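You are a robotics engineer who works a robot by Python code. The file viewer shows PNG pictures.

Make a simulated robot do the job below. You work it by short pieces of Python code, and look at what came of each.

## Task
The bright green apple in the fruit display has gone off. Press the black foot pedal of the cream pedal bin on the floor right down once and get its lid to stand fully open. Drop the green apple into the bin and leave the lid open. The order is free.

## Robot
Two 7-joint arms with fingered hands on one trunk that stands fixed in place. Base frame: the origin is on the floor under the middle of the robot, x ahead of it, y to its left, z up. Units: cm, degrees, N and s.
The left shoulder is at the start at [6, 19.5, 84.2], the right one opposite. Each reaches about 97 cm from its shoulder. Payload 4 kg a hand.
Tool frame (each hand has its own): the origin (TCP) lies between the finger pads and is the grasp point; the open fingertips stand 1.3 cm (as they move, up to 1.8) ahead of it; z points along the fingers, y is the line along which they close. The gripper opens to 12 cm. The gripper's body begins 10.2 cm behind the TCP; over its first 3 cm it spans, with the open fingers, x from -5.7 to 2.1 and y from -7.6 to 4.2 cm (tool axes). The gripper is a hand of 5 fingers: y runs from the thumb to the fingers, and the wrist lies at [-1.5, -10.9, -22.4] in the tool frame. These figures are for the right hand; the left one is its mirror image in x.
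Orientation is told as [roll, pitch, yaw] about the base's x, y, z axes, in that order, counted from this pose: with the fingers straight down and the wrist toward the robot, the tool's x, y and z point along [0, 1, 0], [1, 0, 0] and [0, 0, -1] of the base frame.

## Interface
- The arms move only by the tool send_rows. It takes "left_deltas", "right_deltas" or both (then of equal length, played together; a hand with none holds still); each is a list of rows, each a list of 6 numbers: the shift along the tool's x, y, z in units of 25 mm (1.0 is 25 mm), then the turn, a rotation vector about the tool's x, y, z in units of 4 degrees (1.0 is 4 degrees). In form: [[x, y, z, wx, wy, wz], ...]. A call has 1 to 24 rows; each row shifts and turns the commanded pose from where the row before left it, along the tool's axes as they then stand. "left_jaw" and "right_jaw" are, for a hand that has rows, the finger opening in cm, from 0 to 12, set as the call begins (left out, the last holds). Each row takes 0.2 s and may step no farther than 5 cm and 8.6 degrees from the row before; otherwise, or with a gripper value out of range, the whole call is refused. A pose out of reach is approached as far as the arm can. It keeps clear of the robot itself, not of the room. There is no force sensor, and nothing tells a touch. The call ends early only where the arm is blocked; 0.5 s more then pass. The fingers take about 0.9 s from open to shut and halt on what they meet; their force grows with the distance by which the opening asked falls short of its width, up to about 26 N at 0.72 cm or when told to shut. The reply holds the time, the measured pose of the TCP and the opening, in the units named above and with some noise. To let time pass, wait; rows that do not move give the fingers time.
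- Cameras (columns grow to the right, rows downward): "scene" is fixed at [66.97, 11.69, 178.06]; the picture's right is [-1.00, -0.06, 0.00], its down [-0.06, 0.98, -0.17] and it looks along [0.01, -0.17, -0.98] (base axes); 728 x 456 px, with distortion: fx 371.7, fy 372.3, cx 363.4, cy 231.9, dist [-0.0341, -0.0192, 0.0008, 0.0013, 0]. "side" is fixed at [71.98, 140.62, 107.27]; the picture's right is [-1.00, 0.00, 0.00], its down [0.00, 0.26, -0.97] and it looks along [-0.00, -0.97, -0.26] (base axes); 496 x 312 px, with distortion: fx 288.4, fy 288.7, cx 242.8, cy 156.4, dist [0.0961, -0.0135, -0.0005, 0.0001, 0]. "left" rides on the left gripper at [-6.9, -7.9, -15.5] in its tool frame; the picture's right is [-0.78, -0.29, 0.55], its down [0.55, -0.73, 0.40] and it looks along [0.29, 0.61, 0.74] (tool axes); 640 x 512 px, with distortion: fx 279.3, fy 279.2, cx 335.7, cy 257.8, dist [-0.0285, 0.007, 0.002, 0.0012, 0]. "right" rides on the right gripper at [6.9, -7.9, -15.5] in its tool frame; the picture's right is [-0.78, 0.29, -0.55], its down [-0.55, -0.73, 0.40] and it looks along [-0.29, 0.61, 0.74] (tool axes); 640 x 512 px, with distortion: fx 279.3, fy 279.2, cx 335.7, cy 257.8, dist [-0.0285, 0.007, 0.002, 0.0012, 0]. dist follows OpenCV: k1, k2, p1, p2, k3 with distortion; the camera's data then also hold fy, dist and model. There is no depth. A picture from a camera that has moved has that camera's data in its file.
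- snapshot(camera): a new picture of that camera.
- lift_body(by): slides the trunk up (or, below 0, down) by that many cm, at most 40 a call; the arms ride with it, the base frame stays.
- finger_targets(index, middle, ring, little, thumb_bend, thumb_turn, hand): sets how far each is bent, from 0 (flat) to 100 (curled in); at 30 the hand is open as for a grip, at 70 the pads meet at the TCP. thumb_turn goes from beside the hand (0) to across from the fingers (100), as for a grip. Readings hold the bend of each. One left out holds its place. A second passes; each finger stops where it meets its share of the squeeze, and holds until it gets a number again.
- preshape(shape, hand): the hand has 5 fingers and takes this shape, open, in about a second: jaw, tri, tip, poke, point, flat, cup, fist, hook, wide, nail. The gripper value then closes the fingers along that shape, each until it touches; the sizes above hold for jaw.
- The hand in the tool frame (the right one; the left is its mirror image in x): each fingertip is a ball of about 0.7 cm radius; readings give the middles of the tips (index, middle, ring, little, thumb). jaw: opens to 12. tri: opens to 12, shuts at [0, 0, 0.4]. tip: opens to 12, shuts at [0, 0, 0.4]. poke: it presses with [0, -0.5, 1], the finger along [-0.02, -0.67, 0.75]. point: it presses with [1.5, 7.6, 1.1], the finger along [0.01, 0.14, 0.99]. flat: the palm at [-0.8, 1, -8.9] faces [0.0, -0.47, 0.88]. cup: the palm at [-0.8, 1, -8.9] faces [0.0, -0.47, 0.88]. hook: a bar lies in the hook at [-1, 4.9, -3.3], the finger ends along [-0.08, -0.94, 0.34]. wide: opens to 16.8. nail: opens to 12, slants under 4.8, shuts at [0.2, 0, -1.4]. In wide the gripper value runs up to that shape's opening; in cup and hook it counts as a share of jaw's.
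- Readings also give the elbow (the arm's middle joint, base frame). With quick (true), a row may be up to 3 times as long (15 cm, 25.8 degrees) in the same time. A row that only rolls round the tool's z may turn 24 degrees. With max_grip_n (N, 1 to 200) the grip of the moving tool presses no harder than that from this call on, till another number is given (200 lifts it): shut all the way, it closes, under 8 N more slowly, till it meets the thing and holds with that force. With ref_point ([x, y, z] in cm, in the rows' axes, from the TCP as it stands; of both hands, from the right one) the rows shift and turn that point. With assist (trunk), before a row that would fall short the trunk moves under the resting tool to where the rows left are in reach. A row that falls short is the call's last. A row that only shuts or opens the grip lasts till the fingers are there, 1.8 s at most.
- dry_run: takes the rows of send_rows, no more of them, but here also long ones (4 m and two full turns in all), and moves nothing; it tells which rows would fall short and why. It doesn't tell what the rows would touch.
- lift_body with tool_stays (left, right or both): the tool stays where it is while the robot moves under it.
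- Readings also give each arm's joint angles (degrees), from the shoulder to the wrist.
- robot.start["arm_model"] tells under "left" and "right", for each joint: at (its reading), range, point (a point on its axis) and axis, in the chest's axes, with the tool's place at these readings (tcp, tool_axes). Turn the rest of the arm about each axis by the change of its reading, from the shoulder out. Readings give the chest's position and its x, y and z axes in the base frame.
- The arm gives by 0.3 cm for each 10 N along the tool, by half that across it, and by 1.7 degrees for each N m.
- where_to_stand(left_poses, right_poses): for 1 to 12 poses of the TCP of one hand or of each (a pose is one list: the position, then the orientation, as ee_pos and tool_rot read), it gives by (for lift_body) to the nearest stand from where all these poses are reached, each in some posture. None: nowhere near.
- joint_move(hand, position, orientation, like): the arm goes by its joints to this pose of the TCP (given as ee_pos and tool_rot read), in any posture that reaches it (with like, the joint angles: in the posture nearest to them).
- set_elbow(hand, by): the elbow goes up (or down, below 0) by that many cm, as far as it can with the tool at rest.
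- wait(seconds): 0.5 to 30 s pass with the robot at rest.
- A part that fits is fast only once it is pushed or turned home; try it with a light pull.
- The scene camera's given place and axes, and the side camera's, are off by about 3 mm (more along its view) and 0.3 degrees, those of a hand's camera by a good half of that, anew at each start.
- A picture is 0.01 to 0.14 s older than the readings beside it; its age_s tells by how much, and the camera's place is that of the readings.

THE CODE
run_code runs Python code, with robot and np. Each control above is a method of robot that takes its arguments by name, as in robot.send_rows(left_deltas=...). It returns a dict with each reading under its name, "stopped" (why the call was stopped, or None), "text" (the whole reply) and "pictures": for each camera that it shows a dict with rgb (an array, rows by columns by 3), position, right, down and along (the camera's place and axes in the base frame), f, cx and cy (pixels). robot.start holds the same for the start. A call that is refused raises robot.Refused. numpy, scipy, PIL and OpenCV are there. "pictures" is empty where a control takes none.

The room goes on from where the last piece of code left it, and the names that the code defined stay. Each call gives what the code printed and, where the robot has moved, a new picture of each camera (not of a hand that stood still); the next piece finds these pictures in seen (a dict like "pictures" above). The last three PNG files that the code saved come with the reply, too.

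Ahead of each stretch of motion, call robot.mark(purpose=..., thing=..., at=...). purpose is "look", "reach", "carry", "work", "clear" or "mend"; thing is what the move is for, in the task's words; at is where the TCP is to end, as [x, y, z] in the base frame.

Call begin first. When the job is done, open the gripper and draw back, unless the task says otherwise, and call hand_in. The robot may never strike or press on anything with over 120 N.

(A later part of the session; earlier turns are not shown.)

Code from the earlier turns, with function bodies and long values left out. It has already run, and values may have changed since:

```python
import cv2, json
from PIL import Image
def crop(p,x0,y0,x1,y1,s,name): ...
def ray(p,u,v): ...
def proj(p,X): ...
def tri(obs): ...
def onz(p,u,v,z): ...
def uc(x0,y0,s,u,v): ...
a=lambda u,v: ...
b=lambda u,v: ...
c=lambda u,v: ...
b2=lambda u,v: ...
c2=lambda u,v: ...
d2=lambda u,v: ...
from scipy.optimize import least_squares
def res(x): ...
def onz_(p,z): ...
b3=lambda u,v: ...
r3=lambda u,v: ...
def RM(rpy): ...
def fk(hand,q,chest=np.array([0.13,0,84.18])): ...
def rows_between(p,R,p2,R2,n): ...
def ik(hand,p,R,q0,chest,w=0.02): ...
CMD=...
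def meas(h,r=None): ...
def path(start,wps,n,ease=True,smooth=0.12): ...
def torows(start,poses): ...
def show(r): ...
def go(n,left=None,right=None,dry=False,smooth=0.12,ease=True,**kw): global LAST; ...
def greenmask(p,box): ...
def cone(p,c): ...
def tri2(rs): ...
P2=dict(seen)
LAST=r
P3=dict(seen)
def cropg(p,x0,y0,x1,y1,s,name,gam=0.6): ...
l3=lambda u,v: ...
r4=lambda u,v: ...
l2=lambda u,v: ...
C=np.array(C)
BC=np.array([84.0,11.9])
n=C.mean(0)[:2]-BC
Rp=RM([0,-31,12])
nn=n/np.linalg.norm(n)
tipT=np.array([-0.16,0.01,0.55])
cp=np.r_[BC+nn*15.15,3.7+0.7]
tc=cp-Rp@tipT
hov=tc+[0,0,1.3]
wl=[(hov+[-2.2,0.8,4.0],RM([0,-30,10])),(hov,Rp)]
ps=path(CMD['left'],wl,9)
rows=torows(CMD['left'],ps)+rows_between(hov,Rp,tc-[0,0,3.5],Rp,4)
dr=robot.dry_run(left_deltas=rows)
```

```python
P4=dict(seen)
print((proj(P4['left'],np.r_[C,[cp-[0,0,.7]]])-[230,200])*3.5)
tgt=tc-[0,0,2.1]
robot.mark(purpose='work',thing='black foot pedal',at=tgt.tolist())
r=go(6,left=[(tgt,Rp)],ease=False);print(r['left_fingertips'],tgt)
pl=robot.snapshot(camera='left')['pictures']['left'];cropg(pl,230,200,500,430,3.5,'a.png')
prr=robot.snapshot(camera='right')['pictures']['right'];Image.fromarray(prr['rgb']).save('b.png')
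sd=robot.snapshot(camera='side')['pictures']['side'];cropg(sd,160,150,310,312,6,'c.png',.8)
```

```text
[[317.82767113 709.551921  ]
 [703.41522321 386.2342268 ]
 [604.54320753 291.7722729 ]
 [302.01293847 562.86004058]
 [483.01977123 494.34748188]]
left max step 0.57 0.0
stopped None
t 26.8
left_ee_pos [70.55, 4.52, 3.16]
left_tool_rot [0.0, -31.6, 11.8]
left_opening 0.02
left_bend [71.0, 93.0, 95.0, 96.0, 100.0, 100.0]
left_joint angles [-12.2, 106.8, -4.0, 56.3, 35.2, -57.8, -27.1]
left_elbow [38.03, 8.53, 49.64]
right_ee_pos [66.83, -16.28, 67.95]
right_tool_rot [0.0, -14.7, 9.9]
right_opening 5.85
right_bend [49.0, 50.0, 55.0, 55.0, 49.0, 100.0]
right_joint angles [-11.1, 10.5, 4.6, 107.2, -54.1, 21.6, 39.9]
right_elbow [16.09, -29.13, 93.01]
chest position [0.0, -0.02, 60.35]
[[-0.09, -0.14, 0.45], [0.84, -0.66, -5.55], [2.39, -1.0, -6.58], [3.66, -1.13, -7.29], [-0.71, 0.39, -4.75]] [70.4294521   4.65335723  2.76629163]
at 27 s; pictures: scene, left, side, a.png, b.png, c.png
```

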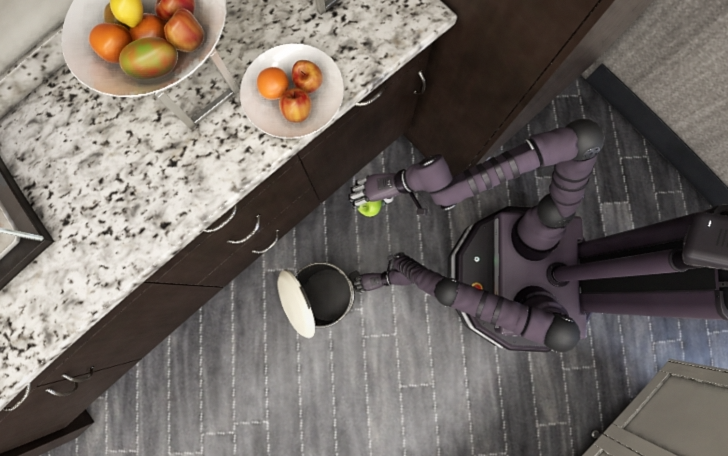

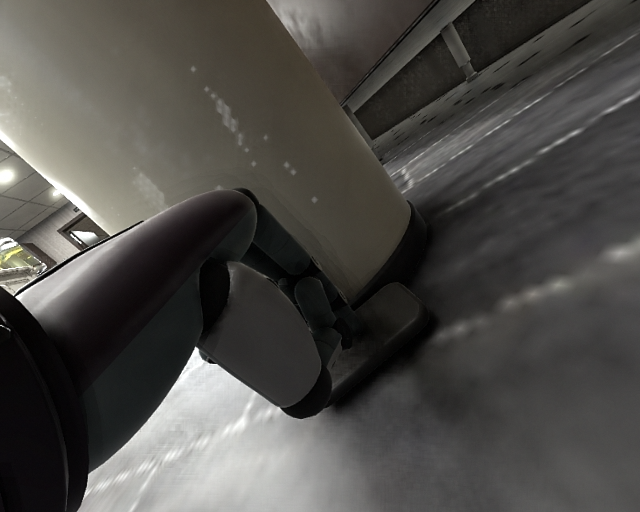

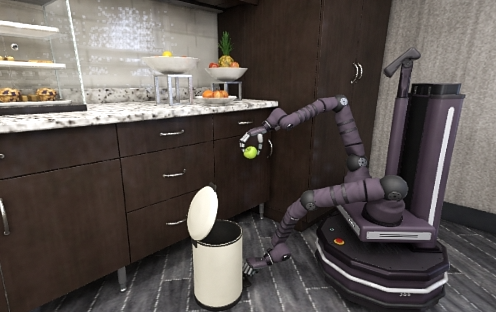

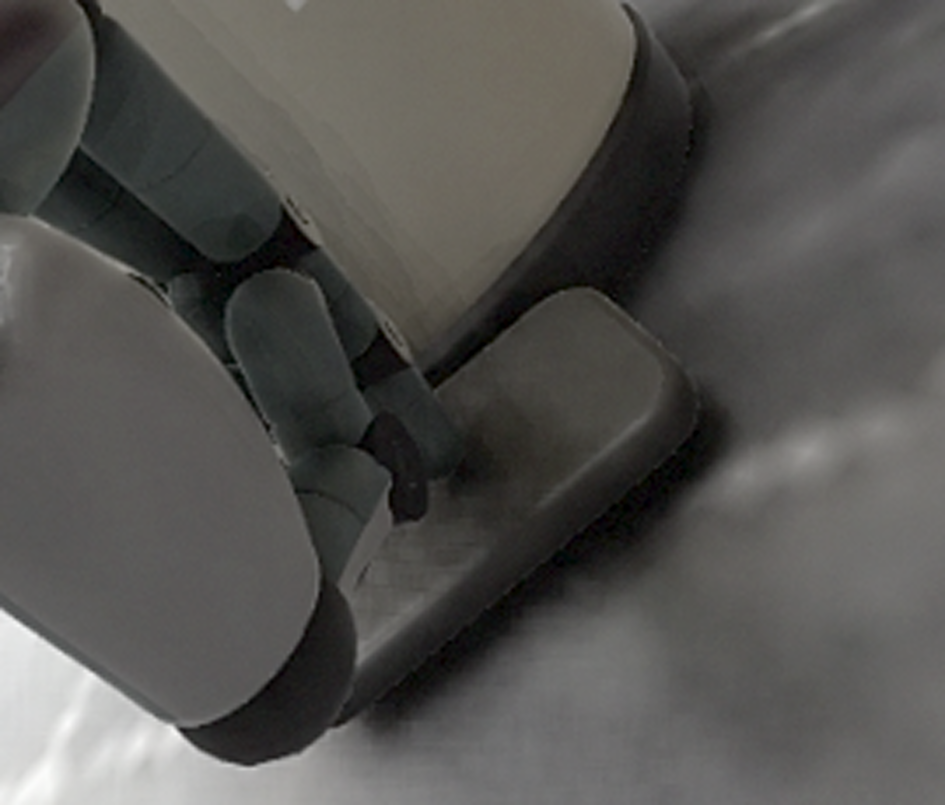

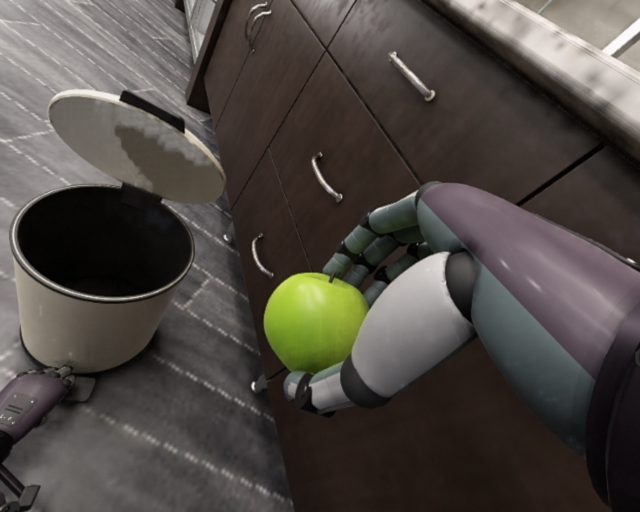

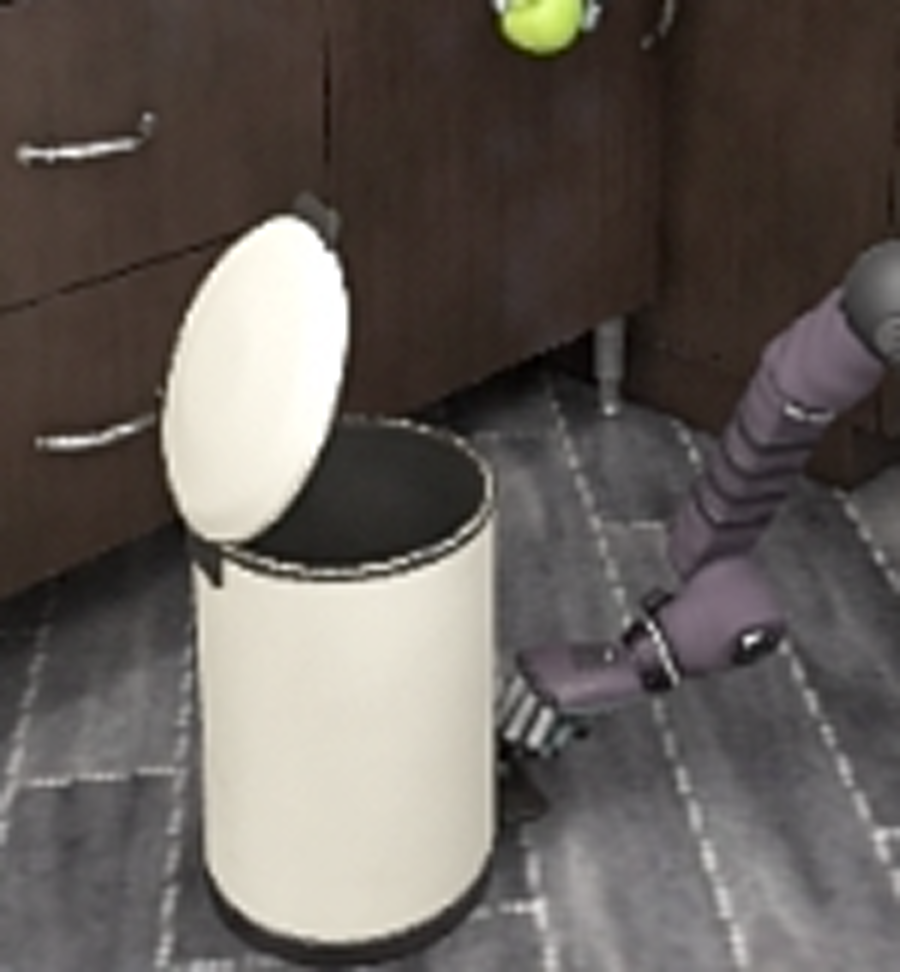

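```python
H=np.r_[BC-nn*12.9,34.3]
def lidang(X):
    v=np.array(X)-H;return round(float(np.degrees(np.arctan2(v[2],v[:2]@nn))),1),round(float(np.hypot(v[2],v[:2]@nn)),1)
X,e=tri([(prr,153,103),(sd,*uc(160,150,6,322,208))]);print(X,e,lidang(X))
tgt=tc-[0,0,3.0]
robot.mark(purpose='work',thing='black foot pedal',at=tgt.tolist())
r=go(3,left=[(tgt,Rp)],ease=False);print(r['left_fingertips'],tgt)
pl=robot.snapshot(camera='left')['pictures']['left'];cropg(pl,230,200,500,430,3.5,'a.png')
prr=robot.snapshot(camera='right')['pictures']['right'];Image.fromarray(prr['rgb']).save('b.png')
sd=robot.snapshot(camera='side')['pictures']['side'];cropg(sd,160,150,310,312,6,'c.png',.8)
```

```text
[85.34 13.04 59.52] [0.13, 0.13] (66.1, 27.6)
left max step 0.3 0.0
stopped None
t 28.4
left_ee_pos [70.76, 4.54, 2.75]
left_tool_rot [0.1, -32.1, 12.0]
left_opening 0.02
left_bend [71.0, 93.0, 95.0, 96.0, 100.0, 100.0]
left_joint angles [-11.9, 107.9, -4.0, 54.5, 34.9, -57.7, -27.4]
left_elbow [37.67, 8.75, 48.82]
right_ee_pos [66.79, -16.27, 67.97]
right_tool_rot [0.0, -14.7, 9.9]
right_opening 5.91
right_bend [49.0, 50.0, 55.0, 55.0, 49.0, 100.0]
right_joint angles [-11.1, 10.5, 4.5, 107.3, -54.1, 21.6, 39.9]
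right_elbow [15.65, -28.87, 92.93]
chest position [-0.11, 0.05, 60.36]
[[-0.1, -0.15, 0.34], [0.84, -0.66, -5.55], [2.39, -1.0, -6.58], [3.66, -1.13, -7.29], [-0.71, 0.39, -4.75]] [70.4294521   4.65335723  1.86629163]
at 28 s; pictures: scene, side, a.png, b.png, c.png
```

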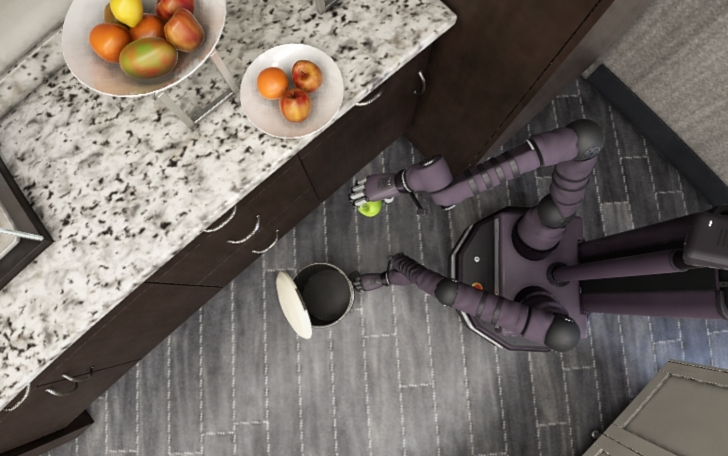

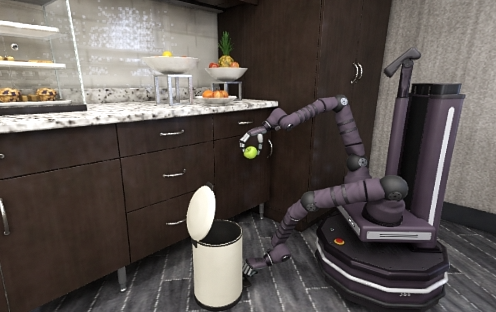

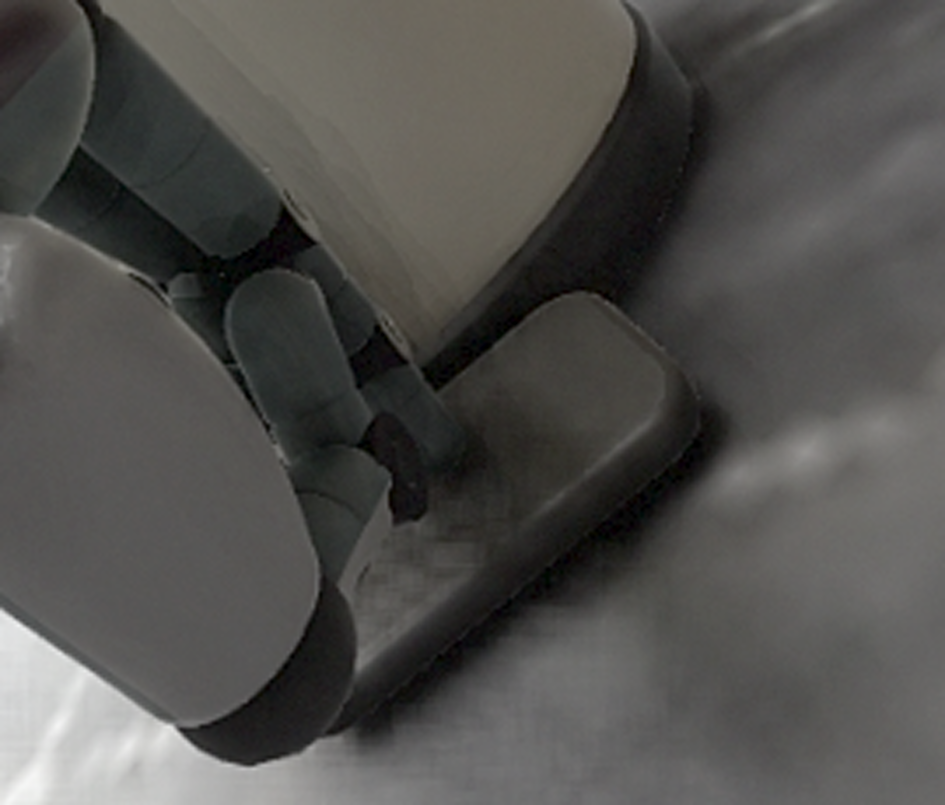

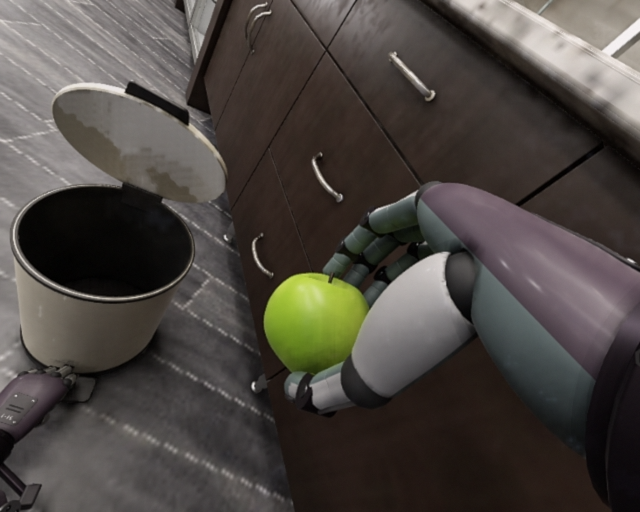

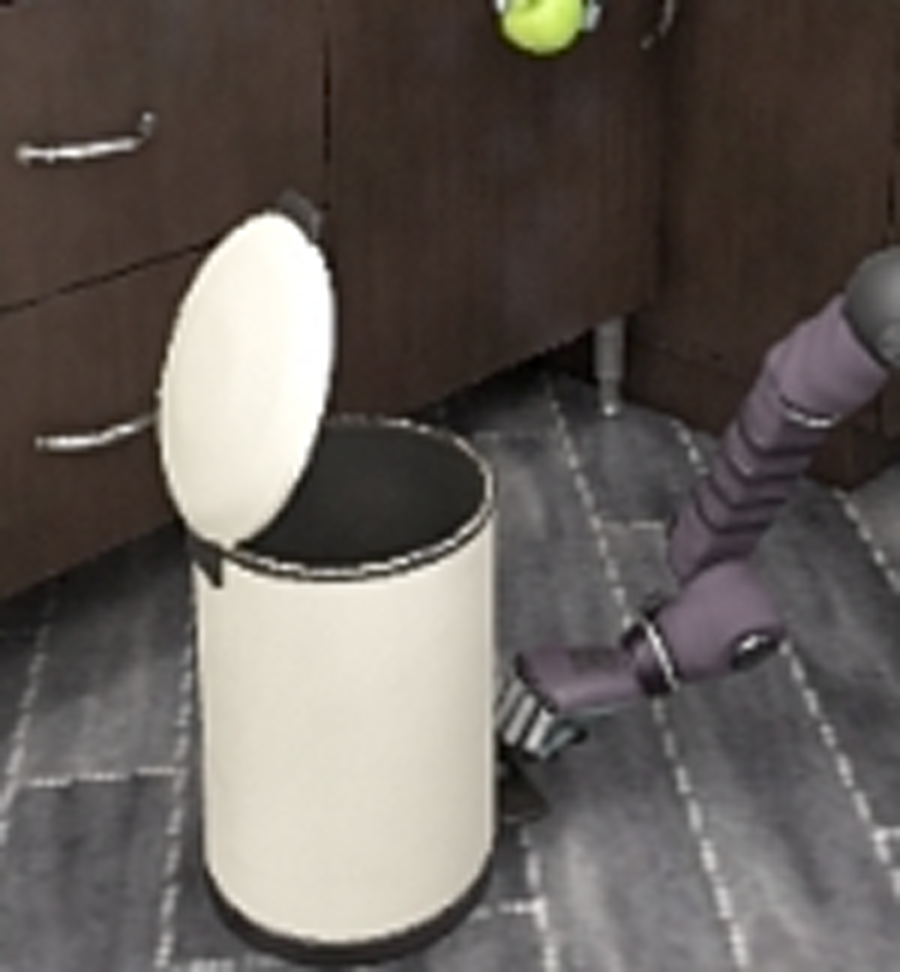

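```python
X,e=tri([(prr,157,97),(sd,*uc(160,150,6,302,205))]);print(X,e,lidang(X))
# rim fit
pts=[(prr,11,235),(prr,195,250),(prr,110,302),(prr,85,184),(prr,40,281),(prr,170,287),(prr,35,197),(sd,*uc(160,150,6,496,490)),(sd,*uc(160,150,6,340,574)),(sd,*uc(160,150,6,380,417)),(sd,*uc(160,150,6,450,547))]
rr=least_squares(res,[84,12,34,12]);print('rim',rr.x,rr.fun.round(1))
Rd=RM([0,-22,14]);drop=np.array([82.0,10.8,38.0])
wr=[(np.array([76.5,3,51.]),RM([0,-20,13])),(drop,Rd)]
Ru=RM([0,-45,16])
def tipat(ang,rad): return H+np.r_[nn*rad*np.cos(np.radians(ang)),rad*np.sin(np.radians(ang))]
ft=np.array([0,7.2,1.0])
push=[(tipat(a_,16)-Ru@ft,Ru) for a_ in (60,80,95,102)];print([p_[0].round(1) for p_ in push])
ps=path(CMD['right'],wr,13,True,.2)+push
print(robot.dry_run(right_deltas=torows(CMD['right'],ps))['text'])
qr=np.array(LAST['right_joint angles']);chl=np.array([0,0,60.36])
for pr_,Rr_ in ps:
    qr,e2=ik('right',pr_,Rr_,qr,chl);print(pr_.round(0),qr.round(0),round(e2,1),fk('right',qr,chl)[2][[3,5]].round(0).tolist())
```

```text
[86.69 13.72 59.88] [0.06, 0.06] (69.3, 27.3)
rim [84.13460884 11.9734646  34.61816334 12.42219881] [-0.2  0.   0.1 -0.  -0.  -0.2 -0.   0.1  0.1  0.1  0.1]
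[array([82.7, 12.7, 43.8]), array([87.3, 15.2, 45.7]), array([90.9, 17.2, 45.9]), array([92.6, 18.2, 45.6])]
right hand would fall short: row 17 (row 17: the arm is stretched; short by 0.7 cm and 0.0 degrees; another posture of the arm reaches the last pose; with assist the robot looks for a place from which the rows are in reach)
right fingertips at the last pose, as now bent (base frame): [[95.6, 19.7, 48.0], [95.9, 18.1, 47.8], [95.5, 16.3, 47.7], [95.2, 14.5, 49.0], [90.2, 17.6, 42.2]]
[ 67. -15.  67.] [-13.  13.   2. 108. -59.  20.  46.] 0.0 [[17.0, -28.0, 93.0], [52.0, -19.0, 86.0]]
[ 69. -13.  65.] [-17.  16.  -2. 109. -70.  16.  57.] 0.0 [[18.0, -27.0, 93.0], [53.0, -17.0, 84.0]]
[ 70. -10.  63.] [-18.  20.  -5. 109. -88.  13.  75.] 0.0 [[21.0, -26.0, 92.0], [54.0, -15.0, 81.0]]
[71. -7. 60.] [ -14.   24.   -1.  108. -105.   13.   91.] 0.0 [[23.0, -26.0, 91.0], [55.0, -12.0, 78.0]]
[73. -5. 58.] [ -10.   29.    4.  106. -116.   16.  101.] 0.0 [[26.0, -26.0, 89.0], [56.0, -10.0, 76.0]]
[74. -2. 55.] [  -8.   34.    7.  103. -123.   18.  107.] 0.0 [[28.0, -25.0, 87.0], [57.0, -7.0, 73.0]]
[75.  0. 53.] [  -7.   40.    9.  100. -129.   21.  111.] 0.0 [[31.0, -24.0, 85.0], [58.0, -5.0, 70.0]]
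[77.  3. 50.] [  -6.   45.   11.   96. -133.   23.  113.] 0.0 [[33.0, -23.0, 83.0], [60.0, -3.0, 68.0]]
[78.  5. 48.] [  -7.   51.   12.   92. -136.   25.  115.] 0.0 [[35.0, -22.0, 80.0], [61.0, -1.0, 65.0]]
[79.  7. 45.] [  -7.   57.   12.   87. -138.   26.  116.] 0.0 [[37.0, -21.0, 77.0], [62.0, 1.0, 62.0]]
[81.  9. 42.] [  -7.   63.   13.   81. -141.   26.  117.] 0.0 [[39.0, -19.0, 74.0], [63.0, 3.0, 58.0]]
[81. 10. 39.] [  -7.   68.   13.   76. -142.   26.  118.] 0.0 [[39.0, -18.0, 72.0], [64.0, 4.0, 56.0]]
[82. 11. 38.] [  -8.   70.   13.   74. -143.   26.  118.] 0.0 [[40.0, -17.0, 70.0], [64.0, 5.0, 55.0]]
[83. 13. 44.] [ -32.   69.  -24.   78. -164.   39.  172.] 2.8 [[36.0, -7.0, 75.0], [60.0, 8.0, 52.0]]
[87. 15. 46.] [ -26.   74.  -18.   61. -164.   29.  165.] 1.8 [[38.0, -8.0, 71.0], [65.0, 9.0, 54.0]]
[91. 17. 46.] [ -22.   84.  -16.   40. -164.   19.  162.] 0.7 [[39.0, -8.0, 65.0], [69.0, 10.0, 54.0]]
[93. 18. 46.] [ -20.   93.  -18.   23. -161.   11.  160.] 0.0 [[39.0, -8.0, 59.0], [70.0, 10.0, 54.0]]
at 28 s; pictures: scene, side
```

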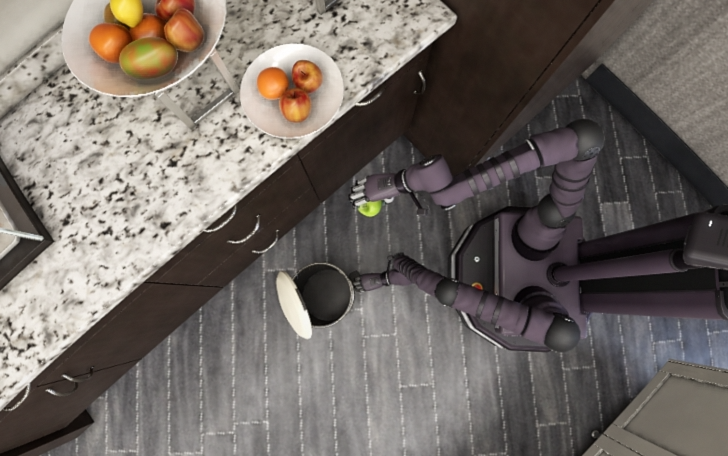

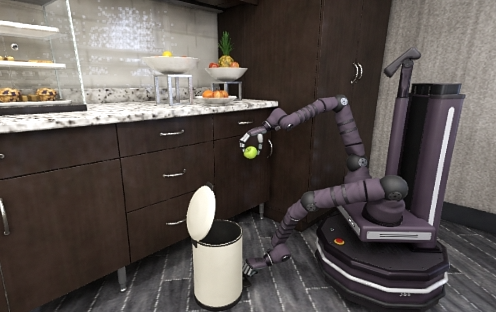

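```python
for (pd,yd,pu,yu,rad) in [(-8,20,-33,20,21),(-8,24,-35,26,21),(-10,16,-35,14,22),(-5,26,-30,24,22)]:
    Rd=RM([0,pd,yd]);Ru=RM([0,pu,yu])
    wr=[(np.array([76.5,3,51.]),RM([0,pd,(yd+10)/2+3])),(drop,Rd)]
    push=[(tipat(a_,rad)-Ru@ft,Ru) for a_ in (62,80,92,97)]
    ps=path(CMD['right'],wr,13,True,.2)+path(wr[-1],[push[0]],4)+push[1:]
    print(pd,yd,pu,yu,robot.dry_run(right_deltas=torows(CMD['right'],ps))['text'].split('\n')[0])
    qr=np.array(LAST['right_joint angles'])
    for i,(pr_,Rr_) in enumerate(ps):
        qr,e2=ik('right',pr_,Rr_,qr,chl)
        if i in (4,8,12,14,16,17,18,19): print('  ',pr_.round(0),qr.round(0),round(e2,1),fk('right',qr,chl)[2][[3,5]].round(0).tolist())
```

```text
-8 20 -33 20 every row is in reach
   [73. -5. 58.] [-19.  31.  -1.  99. -67.  17.  55.] 0.0 [[26.0, -23.0, 89.0], [59.0, -10.0, 78.0]]
   [78.  5. 48.] [-21.  53.   0.  81. -68.  17.  56.] 0.0 [[34.0, -16.0, 81.0], [65.0, -1.0, 68.0]]
   [82. 11. 38.] [-19.  72.   4.  61. -69.  18.  53.] 0.0 [[39.0, -11.0, 71.0], [69.0, 5.0, 59.0]]
   [81. 11. 44.] [-46.  73. -41.  75. -36. -11.  56.] 0.0 [[32.0, -0.0, 76.0], [65.0, 3.0, 61.0]]
   [80. 11. 50.] [-58.  77. -56.  83. -14. -24.  50.] 0.0 [[27.0, 4.0, 76.0], [61.0, 2.0, 63.0]]
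   [86. 14. 52.] [-48.  78. -50.  64. -23. -13.  54.] 0.0 [[31.0, 2.0, 73.0], [66.0, 5.0, 65.0]]
   [90. 16. 52.] [-38.  81. -37.  44. -35.  -2.  55.] 0.0 [[35.0, -2.0, 69.0], [70.0, 8.0, 65.0]]
   [91. 17. 52.] [-29.  85. -17.  28. -49.   9.  50.] 0.0 [[37.0, -4.0, 65.0], [72.0, 8.0, 65.0]]
-8 24 -35 26 every row is in reach
   [73. -5. 58.] [-18.  31.  -0.  98. -65.  17.  52.] 0.0 [[26.0, -23.0, 89.0], [59.0, -10.0, 78.0]]
   [78.  5. 48.] [-19.  53.   3.  81. -66.  17.  51.] 0.0 [[34.0, -16.0, 81.0], [65.0, -2.0, 68.0]]
   [82. 11. 38.] [-17.  73.   9.  60. -67.  19.  44.] 0.0 [[39.0, -12.0, 71.0], [70.0, 4.0, 59.0]]
   [81. 11. 44.] [-41.  69. -33.  75. -35. -12.  44.] 0.0 [[33.0, -3.0, 77.0], [65.0, 2.0, 61.0]]
   [81. 11. 50.] [-50.  69. -44.  83. -16. -29.  36.] 0.0 [[30.0, -0.0, 78.0], [62.0, -0.0, 62.0]]
   [86. 14. 52.] [-42.  73. -39.  64. -25. -18.  41.] 0.0 [[33.0, -2.0, 75.0], [67.0, 3.0, 64.0]]
   [90. 16. 52.] [-33.  78. -28.  46. -38.  -8.  46.] 0.0 [[36.0, -4.0, 70.0], [71.0, 5.0, 64.0]]
   [92. 17. 52.] [-25.  82.  -9.  33. -55.   2.  45.] 0.0 [[38.0, -6.0, 66.0], [73.0, 6.0, 64.0]]
-10 16 -35 14 every row is in reach
   [73. -5. 58.] [-22.  31.  -5. 100. -73.  15.  63.] 0.0 [[26.0, -22.0, 90.0], [58.0, -10.0, 78.0]]
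   [78.  5. 48.] [-25.  52.  -8.  84. -78.  12.  71.] 0.0 [[33.0, -14.0, 82.0], [64.0, -1.0, 68.0]]
   [82. 11. 38.] [-24.  72.  -6.  65. -77.  14.  71.] 0.0 [[38.0, -9.0, 72.0], [68.0, 5.0, 58.0]]
   [81. 11. 44.] [  -9.   63.   14.   79. -136.   26.  112.] 0.0 [[38.0, -18.0, 74.0], [63.0, 5.0, 61.0]]
   [80. 12. 50.] [  -4.   59.   21.   87. -156.   38.  125.] 0.0 [[38.0, -21.0, 76.0], [59.0, 5.0, 63.0]]
   [86. 15. 53.] [ -11.   66.   18.   67. -144.   29.  115.] 0.0 [[39.0, -16.0, 73.0], [65.0, 8.0, 65.0]]
   [90. 17. 53.] [ -17.   76.   14.   48. -129.   23.  102.] 0.0 [[39.0, -11.0, 69.0], [69.0, 10.0, 65.0]]
   [91. 18. 53.] [ -20.   84.   14.   33. -113.   21.   85.] 0.0 [[39.0, -7.0, 65.0], [71.0, 11.0, 65.0]]
-5 26 -30 24 right hand would fall short: row 20 (row 20: the arm is stretched; short by 0.5 cm and 0.0 degrees; the last pose is in reach with the trunk moved by 5.0 cm; with assist the robot looks for a place from which the rows are in reach)
   [73. -5. 58.] [-16.  32.   4.  96. -60.  21.  45.] 0.0 [[27.0, -23.0, 89.0], [59.0, -10.0, 78.0]]
   [78.  5. 48.] [-15.  54.  10.  76. -59.  24.  40.] 0.0 [[35.0, -17.0, 80.0], [67.0, -1.0, 69.0]]
   [82. 11. 38.] [-15.  75.  17.  53. -61.  27.  30.] 0.0 [[39.0, -12.0, 69.0], [71.0, 4.0, 59.0]]
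   [81. 11. 44.] [-36.  65. -23.  73. -43.  -3.  44.] 0.0 [[34.0, -6.0, 78.0], [66.0, 2.0, 63.0]]
   [80. 10. 51.] [-50.  65. -42.  83. -21. -20.  38.] 0.0 [[29.0, -1.0, 80.0], [62.0, 1.0, 65.0]]
   [86. 14. 53.] [-40.  69. -31.  63. -32.  -7.  42.] 0.0 [[33.0, -4.0, 77.0], [68.0, 4.0, 67.0]]
   [90. 16. 54.] [-35.  80. -44.  45. -83. -14. 104.] 0.0 [[36.0, -4.0, 70.0], [72.0, 6.0, 67.0]]
   [91. 17. 53.] [-28.  90. -70.  22. -91. -23. 138.] 0.4 [[39.0, -7.0, 64.0], [73.0, 7.0, 67.0]]
at 28 s; pictures: scene, side
```

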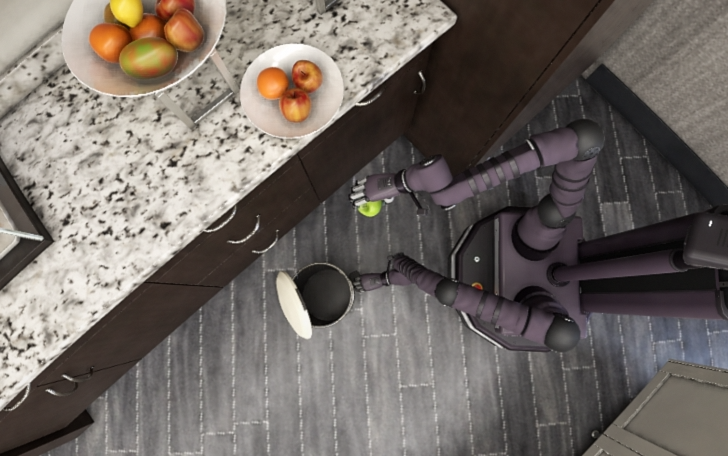

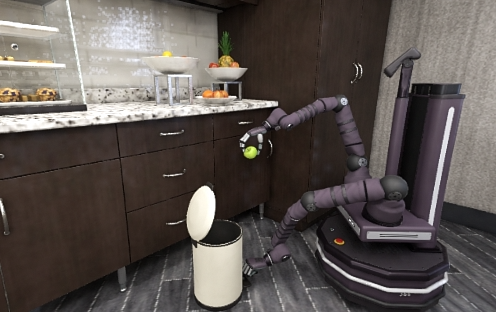

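```python
Rd=RM([0,-8,19]);drop=np.array([82.2,10.9,37.5])
wr=[(np.array([77.5,4,51.]),RM([0,-8,17])),(drop,Rd)]
robot.mark(purpose='carry',thing='green apple',at=drop.tolist())
r=go(14,right=wr,smooth=0.2);print(r['right_fingertips'])
```

```text
right max step 3.56 1.21
stopped None
t 31.8
left_ee_pos [70.77, 4.55, 2.79]
left_tool_rot [-0.1, -32.0, 11.9]
left_opening 0.02
left_bend [71.0, 93.0, 95.0, 96.0, 100.0, 100.0]
left_joint angles [-12.0, 107.5, -4.0, 55.2, 34.9, -57.9, -27.1]
left_elbow [37.67, 8.37, 49.11]
right_ee_pos [82.32, 10.93, 37.58]
right_tool_rot [-0.1, -8.2, 18.9]
right_opening 5.87
right_bend [49.0, 50.0, 55.0, 55.0, 49.0, 100.0]
right_joint angles [-20.1, 73.0, 2.8, 60.0, -69.9, 18.5, 55.6]
right_elbow [38.51, -10.12, 70.55]
chest position [0.04, 0.03, 60.16]
[[0.54, 3.78, 0.51], [-1.04, 3.74, 0.5], [-2.7, 3.0, -0.03], [-4.3, 3.27, -1.43], [-0.01, -4.16, 0.46]]
at 32 s; pictures: scene, right, side
```

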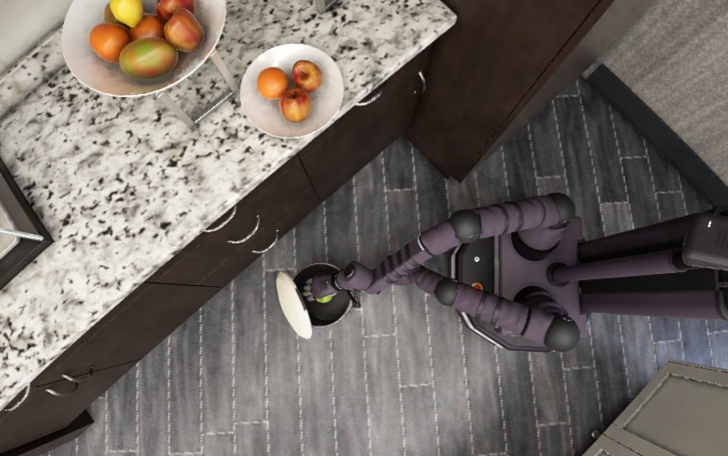

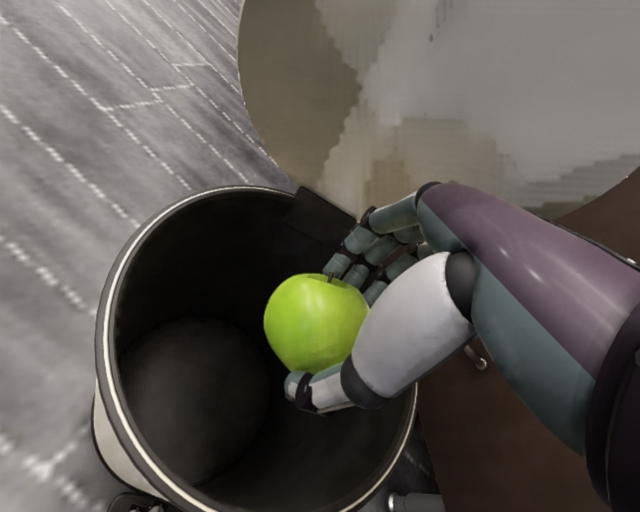

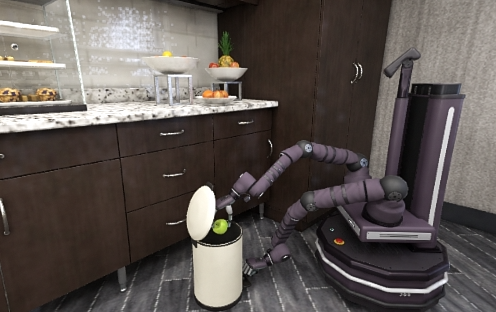

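```python
robot.mark(purpose='clear',thing='green apple',at=drop.tolist())
r=robot.send_rows(right_deltas=[[0]*6],right_jaw=12);LAST=r;show(r);print(r['right_fingertips'])
prr=robot.snapshot(camera='right')['pictures']['right'];Image.fromarray(prr['rgb']).save('b.png')
qr=np.array(r['right_joint angles'])
push=[(tipat(66,16)-RM([0,-12,19])@ft,RM([0,-12,19])),(tipat(76,20)-RM([0,-20,19])@ft,RM([0,-20,19])),(tipat(87,21)-RM([0,-28,19])@ft,RM([0,-28,19])),(tipat(95,21)-RM([0,-35,19])@ft,RM([0,-35,19]))]
ps=path(CMD['right'],push,12)
print(robot.dry_run(right_deltas=torows(CMD['right'],ps+[(tipat(100,21)-RM([0,-45,19])@ft,RM([0,-45,19]))]))['text'])
for pr_,Rr_ in ps:
    qr,e2=ik('right',pr_,Rr_,qr,chl);print('  ',pr_.round(1),qr.round(0),round(e2,1),lidang(pr_+Rr_@ft),lidang(pr_+Rr_@[0,8.7,-3]))
```

```text
stopped None
t 34.6
left_ee_pos [70.77, 4.54, 2.79]
left_tool_rot [-0.1, -32.0, 11.9]
left_opening 0.02
left_bend [71.0, 93.0, 95.0, 96.0, 100.0, 100.0]
left_joint angles [-12.0, 107.6, -4.0, 55.1, 34.9, -57.9, -27.1]
left_elbow [37.67, 8.37, 49.11]
right_ee_pos [82.31, 10.95, 37.45]
right_tool_rot [-0.1, -8.2, 18.9]
right_opening 11.23
right_bend [30.0, 30.0, 30.0, 31.0, 35.0, 98.0]
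right_joint angles [-20.1, 73.1, 2.7, 59.9, -69.9, 18.4, 55.6]
right_elbow [38.52, -10.14, 70.49]
chest position [0.03, 0.03, 60.16]
[[0.57, 6.72, 0.48], [-1.09, 6.65, 0.55], [-2.64, 6.86, 0.0], [-4.35, 6.62, -1.75], [-0.03, -6.67, 0.1]]
every row is in reach
right fingertips at the last pose, as now bent (base frame): [[97.7, 20.4, 55.0], [98.3, 18.8, 55.0], [98.5, 17.2, 55.4], [97.8, 15.3, 56.5], [88.7, 16.7, 45.7]]
   [82.3 11.1 38.6] [-20.  73.   4.  60. -69.  19.  54.] 0.0 (29.9, 8.8) (51.7, 10.9)
   [82.4 11.4 40.6] [-20.  71.   5.  60. -69.  20.  54.] 0.0 (41.0, 9.8) (58.2, 12.5)
   [82.5 11.8 42.9] [-21.  69.   6.  60. -69.  21.  53.] 0.0 (51.0, 11.4) (63.9, 14.5)
   [82.6 12.1 45.2] [-21.  68.   7.  60. -68.  23.  52.] 0.0 (58.5, 13.2) (68.2, 16.6)
   [82.8 12.5 47.4] [-21.  67.   8.  59. -67.  25.  50.] 0.0 (64.4, 15.0) (71.8, 18.7)
   [83.3 12.9 49.5] [-23.  66.   6.  60. -69.  22.  53.] 0.0 (69.7, 17.1) (74.9, 21.0)
   [84.2 13.4 51.1] [-25.  65.  -1.  61. -72.  17.  61.] 0.0 (74.7, 18.8) (77.9, 22.9)
   [85.5 14.1 52.2] [-29.  66. -10.  60. -75.  10.  70.] 0.0 (79.7, 20.0) (81.2, 24.2)
   [87.1 15.  52.5] [-26.  68.  -8.  57. -99.   9.  91.] 0.0 (84.8, 20.6) (84.7, 24.9)
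   [88.8 15.9 52.4] [ -21.   72.   -1.   51. -116.   11.  101.] 0.0 (89.7, 20.9) (88.1, 25.1)
   [90.1 16.6 52.1] [ -19.   76.    4.   46. -125.   12.  105.] 0.0 (93.2, 21.0) (90.5, 25.1)
   [90.8 16.9 51.9] [ -18.   78.    5.   42. -129.   12.  107.] 0.0 (95.0, 21.0) (91.8, 25.1)
at 35 s; pictures: scene, right, side, b.png
```

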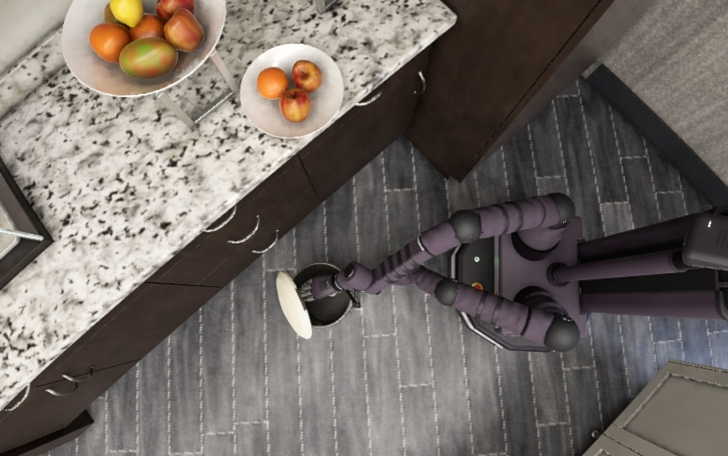

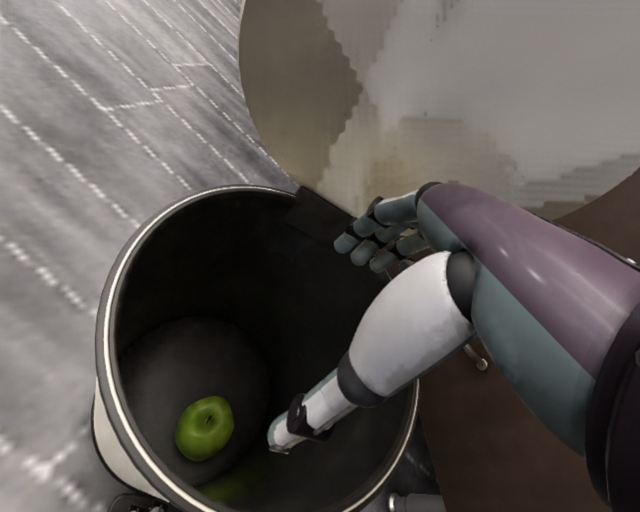

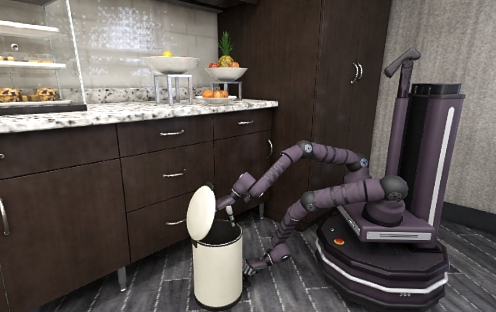

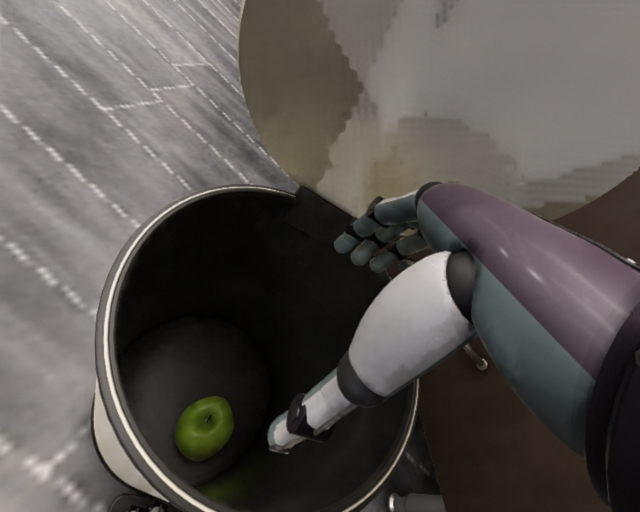

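```python
push=[(tipat(62,15)-RM([0,-12,19])@ft,RM([0,-12,19])),(tipat(75,19.5)-RM([0,-20,19])@ft,RM([0,-20,19])),(tipat(89,20.5)-RM([0,-30,19])@ft,RM([0,-30,19]))]
robot.mark(purpose='work',thing='lid of the pedal bin',at=push[-1][0].tolist())
r=go(12,right=push);print(r['right_fingertips'])
sd=robot.snapshot(camera='side')['pictures']['side'];cropg(sd,160,150,310,312,6,'c.png',.8)
sc=robot.snapshot(camera='scene')['pictures']['scene'];cropg(sc,250,240,390,360,7,'a.png',.8)
```

```text
right max step 1.95 3.37
stopped None
t 38.9
left_ee_pos [70.78, 4.53, 2.79]
left_tool_rot [-0.1, -32.0, 11.9]
left_opening 0.02
left_bend [71.0, 93.0, 95.0, 96.0, 100.0, 100.0]
left_joint angles [-11.9, 107.8, -4.0, 54.8, 34.9, -57.8, -27.2]
left_elbow [37.83, 8.39, 48.92]
right_ee_pos [88.78, 16.14, 51.98]
right_tool_rot [0.0, -30.1, 19.3]
right_opening 11.23
right_bend [30.0, 30.0, 30.0, 31.0, 35.0, 98.0]
right_joint angles [-40.2, 79.3, -43.5, 51.4, -59.6, -6.1, 84.1]
right_elbow [34.7, -1.27, 70.99]
chest position [0.25, 0.01, 60.31]
[[0.57, 6.72, 0.48], [-1.07, 6.82, 0.38], [-2.64, 6.86, 0.0], [-4.35, 6.62, -1.75], [-0.03, -6.67, 0.1]]
at 40 s; pictures: scene, right, side, c.png, a.png
```

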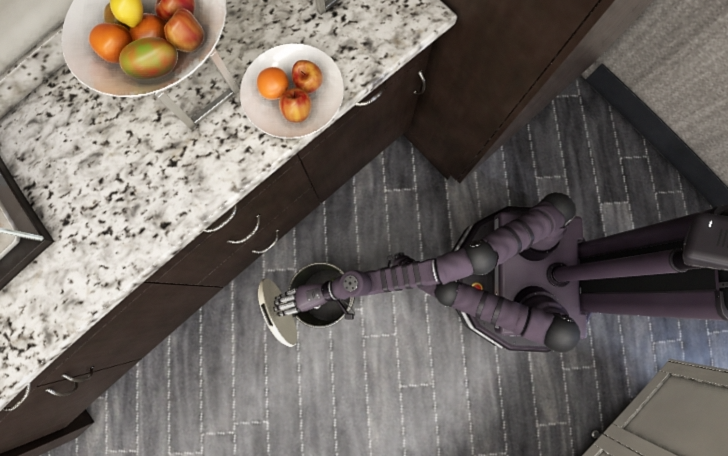

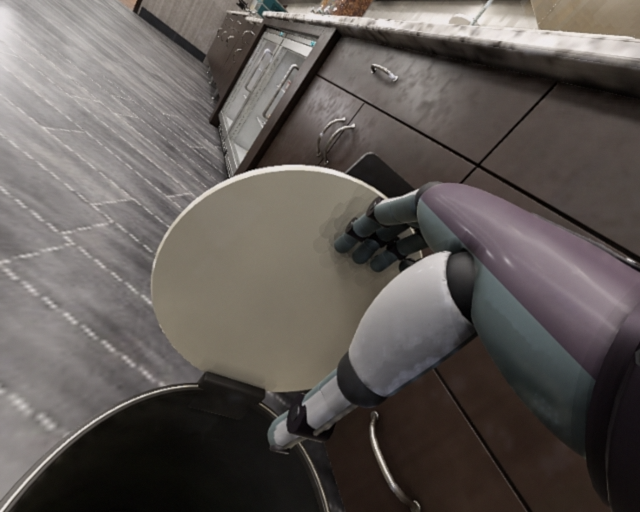

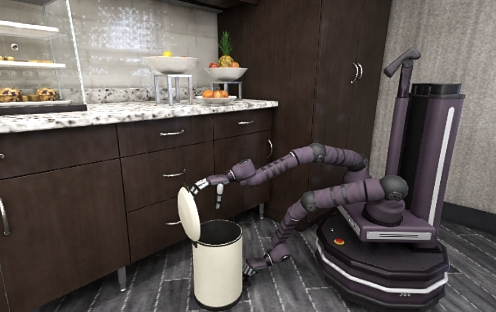

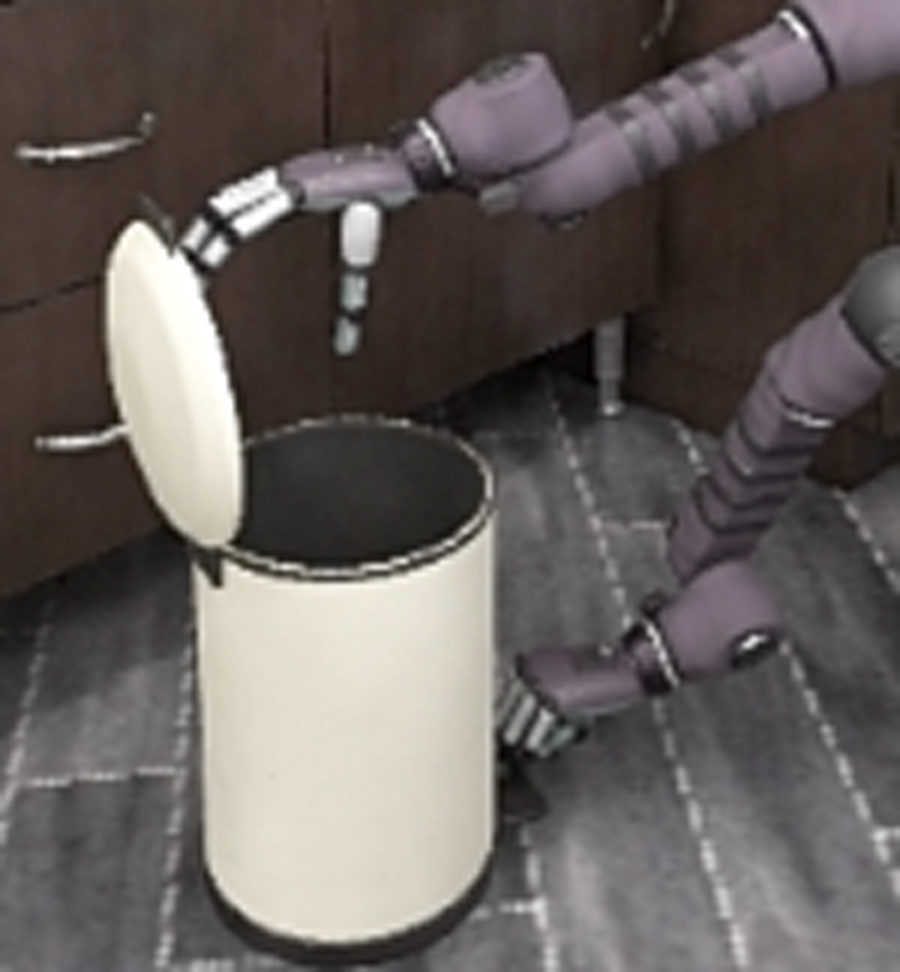

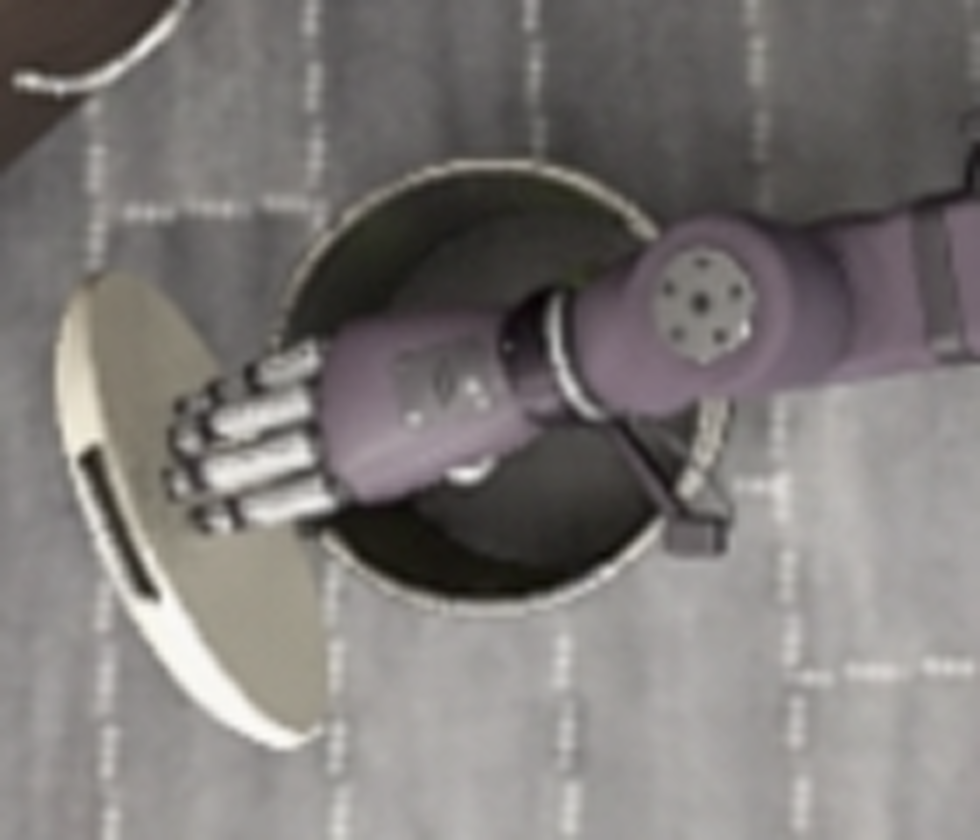

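```python
X,e=tri([(sc,*uc(250,240,7,120,524)),(sd,*uc(160,150,6,157,207))]);print(X,e,lidang(X))
wl=[(tc+[-0.3,0,1.5],Rp),(tc+[-4,1.2,6],RM([0,-29,9])),(np.array([59,11,22.]),RM([0,-24,2]))]
wr=[(np.array([82,11,55.]),RM([0,-22,18])),(np.array([68,-9,68.]),RM([0,-12,12]))]
ps_l=path(CMD['left'],wl,13,True,.06);ps_r=path(CMD['right'],wr,13,True,.06)
dr=robot.dry_run(left_deltas=torows(CMD['left'],ps_l),right_deltas=torows(CMD['right'],ps_r));print(dr['text'])
print([p_[0].round(1).tolist() for p_ in ps_l[:5]])
if 'every row is in reach' in dr['text'] and lidang(X)[0]>95:
    robot.mark(purpose='clear',thing='black foot pedal and lid',at=[59,11,22])
    r=go(13,left=wl,right=wr,smooth=.06)
    if not r['stopped']:
        r=robot.preshape(shape='jaw',hand='left');LAST=r;show(r)
```

```text
[96.66 18.62 61.58] [0.27, 0.27] (93.0, 27.3)
every row is in reach
left fingertips at the last pose, as now bent (base frame): [[59.3, 10.8, 21.4], [56.1, 11.6, 26.6], [55.4, 13.2, 27.4], [54.9, 14.5, 28.0], [57.5, 10.2, 26.3]]
right fingertips at the last pose, as now bent (base frame): [[74.5, -6.9, 68.8], [74.9, -8.6, 68.9], [75.1, -10.1, 69.3], [75.0, -11.8, 70.9], [61.7, -10.3, 66.3]]
[[70.4, 4.7, 2.9], [70.2, 4.7, 4.8], [69.7, 4.8, 6.7], [68.4, 5.2, 8.4], [67.1, 5.6, 10.1]]
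at 42 s; pictures: scene, side
```

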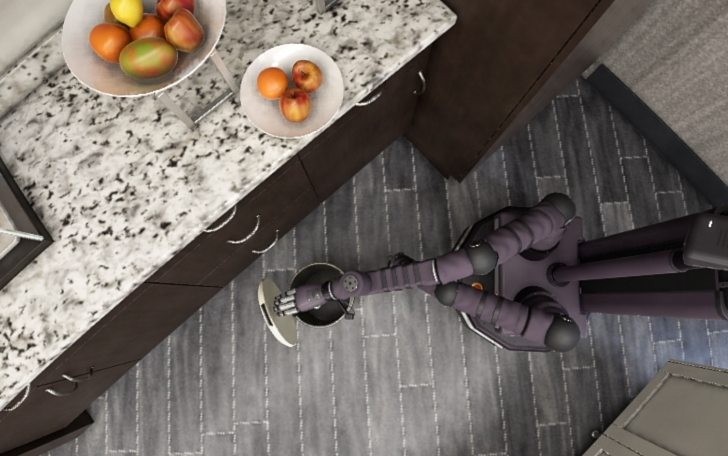

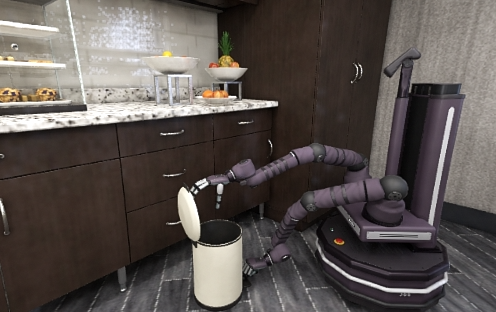

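```python
prr=robot.snapshot(camera='right')['pictures']['right'];cropg(prr,140,140,460,440,3,'b.png',.8)
sc=robot.snapshot(camera='scene')['pictures']['scene']
tt=np.r_[-nn[1],nn[0],0];N3=np.r_[nn,0];Z=np.array([0,0,1.])
def lidfit(pts,x0):
    def f(x):
        c_=x[:3];an=np.radians(x[3]);u=N3*np.cos(an)+Z*np.sin(an);nv=np.cross(u,tt);out=[]
        for p_ in pts:
            o,d=ray(*p_);X=o+d*((c_-o)@nv)/(d@nv)
            # radial error projected to the image
            Y=c_+(X-c_)/np.linalg.norm(X-c_)*x[4]
            th=np.linspace(0,2*np.pi,1440);cir=c_+x[4]*(np.outer(np.cos(th),u)+np.outer(np.sin(th),tt))
            dd=np.linalg.norm(np.cross(cir-o,d),axis=1).min()
            out.append(dd*np.sign(np.linalg.norm(X-c_)-x[4]))
        return out
    return least_squares(f,x0,diff_step=1e-3)
s7=lambda u,v:(sc,*uc(250,240,7,u,v))
pts=[(prr,153,290),(prr,170,235),(prr,215,190),(prr,290,170),(prr,350,181),(prr,165,338),(prr,195,367),(prr,280,392),(prr,310,386),
     s7(105,270),s7(86,340),s7(112,460),s7(175,610),s7(260,712),s7(310,730),s7(327,640),s7(170,305),s7(215,365)]
rr=lidfit(pts,[95.3,18.1,47.5,93,12.6]);print(rr.x,np.round(rr.fun,2))
an=np.radians(rr.x[3]);u=N3*np.cos(an)+Z*np.sin(an);nv=np.cross(u,tt);nv*=np.sign(nv@N3)
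pm,Rm=meas('right')
print([round(float((pm+Rm@np.array(t_)-rr.x[:3])@nv-0.7),2) for t_ in LAST['right_fingertips']])
```

```text
[95.45308195 17.97101497 47.72693804 93.96730421 12.25274665] [ 0.03  0.02  0.16  0.02 -0.2   0.16 -0.01 -0.11 -0.45  0.22 -0.07 -0.03
  0.21 -0.06 -0.17  0.05  0.21  0.13]
[0.46, 0.71, 1.15, 2.6, 11.7]
at 45 s; pictures: b.png
```

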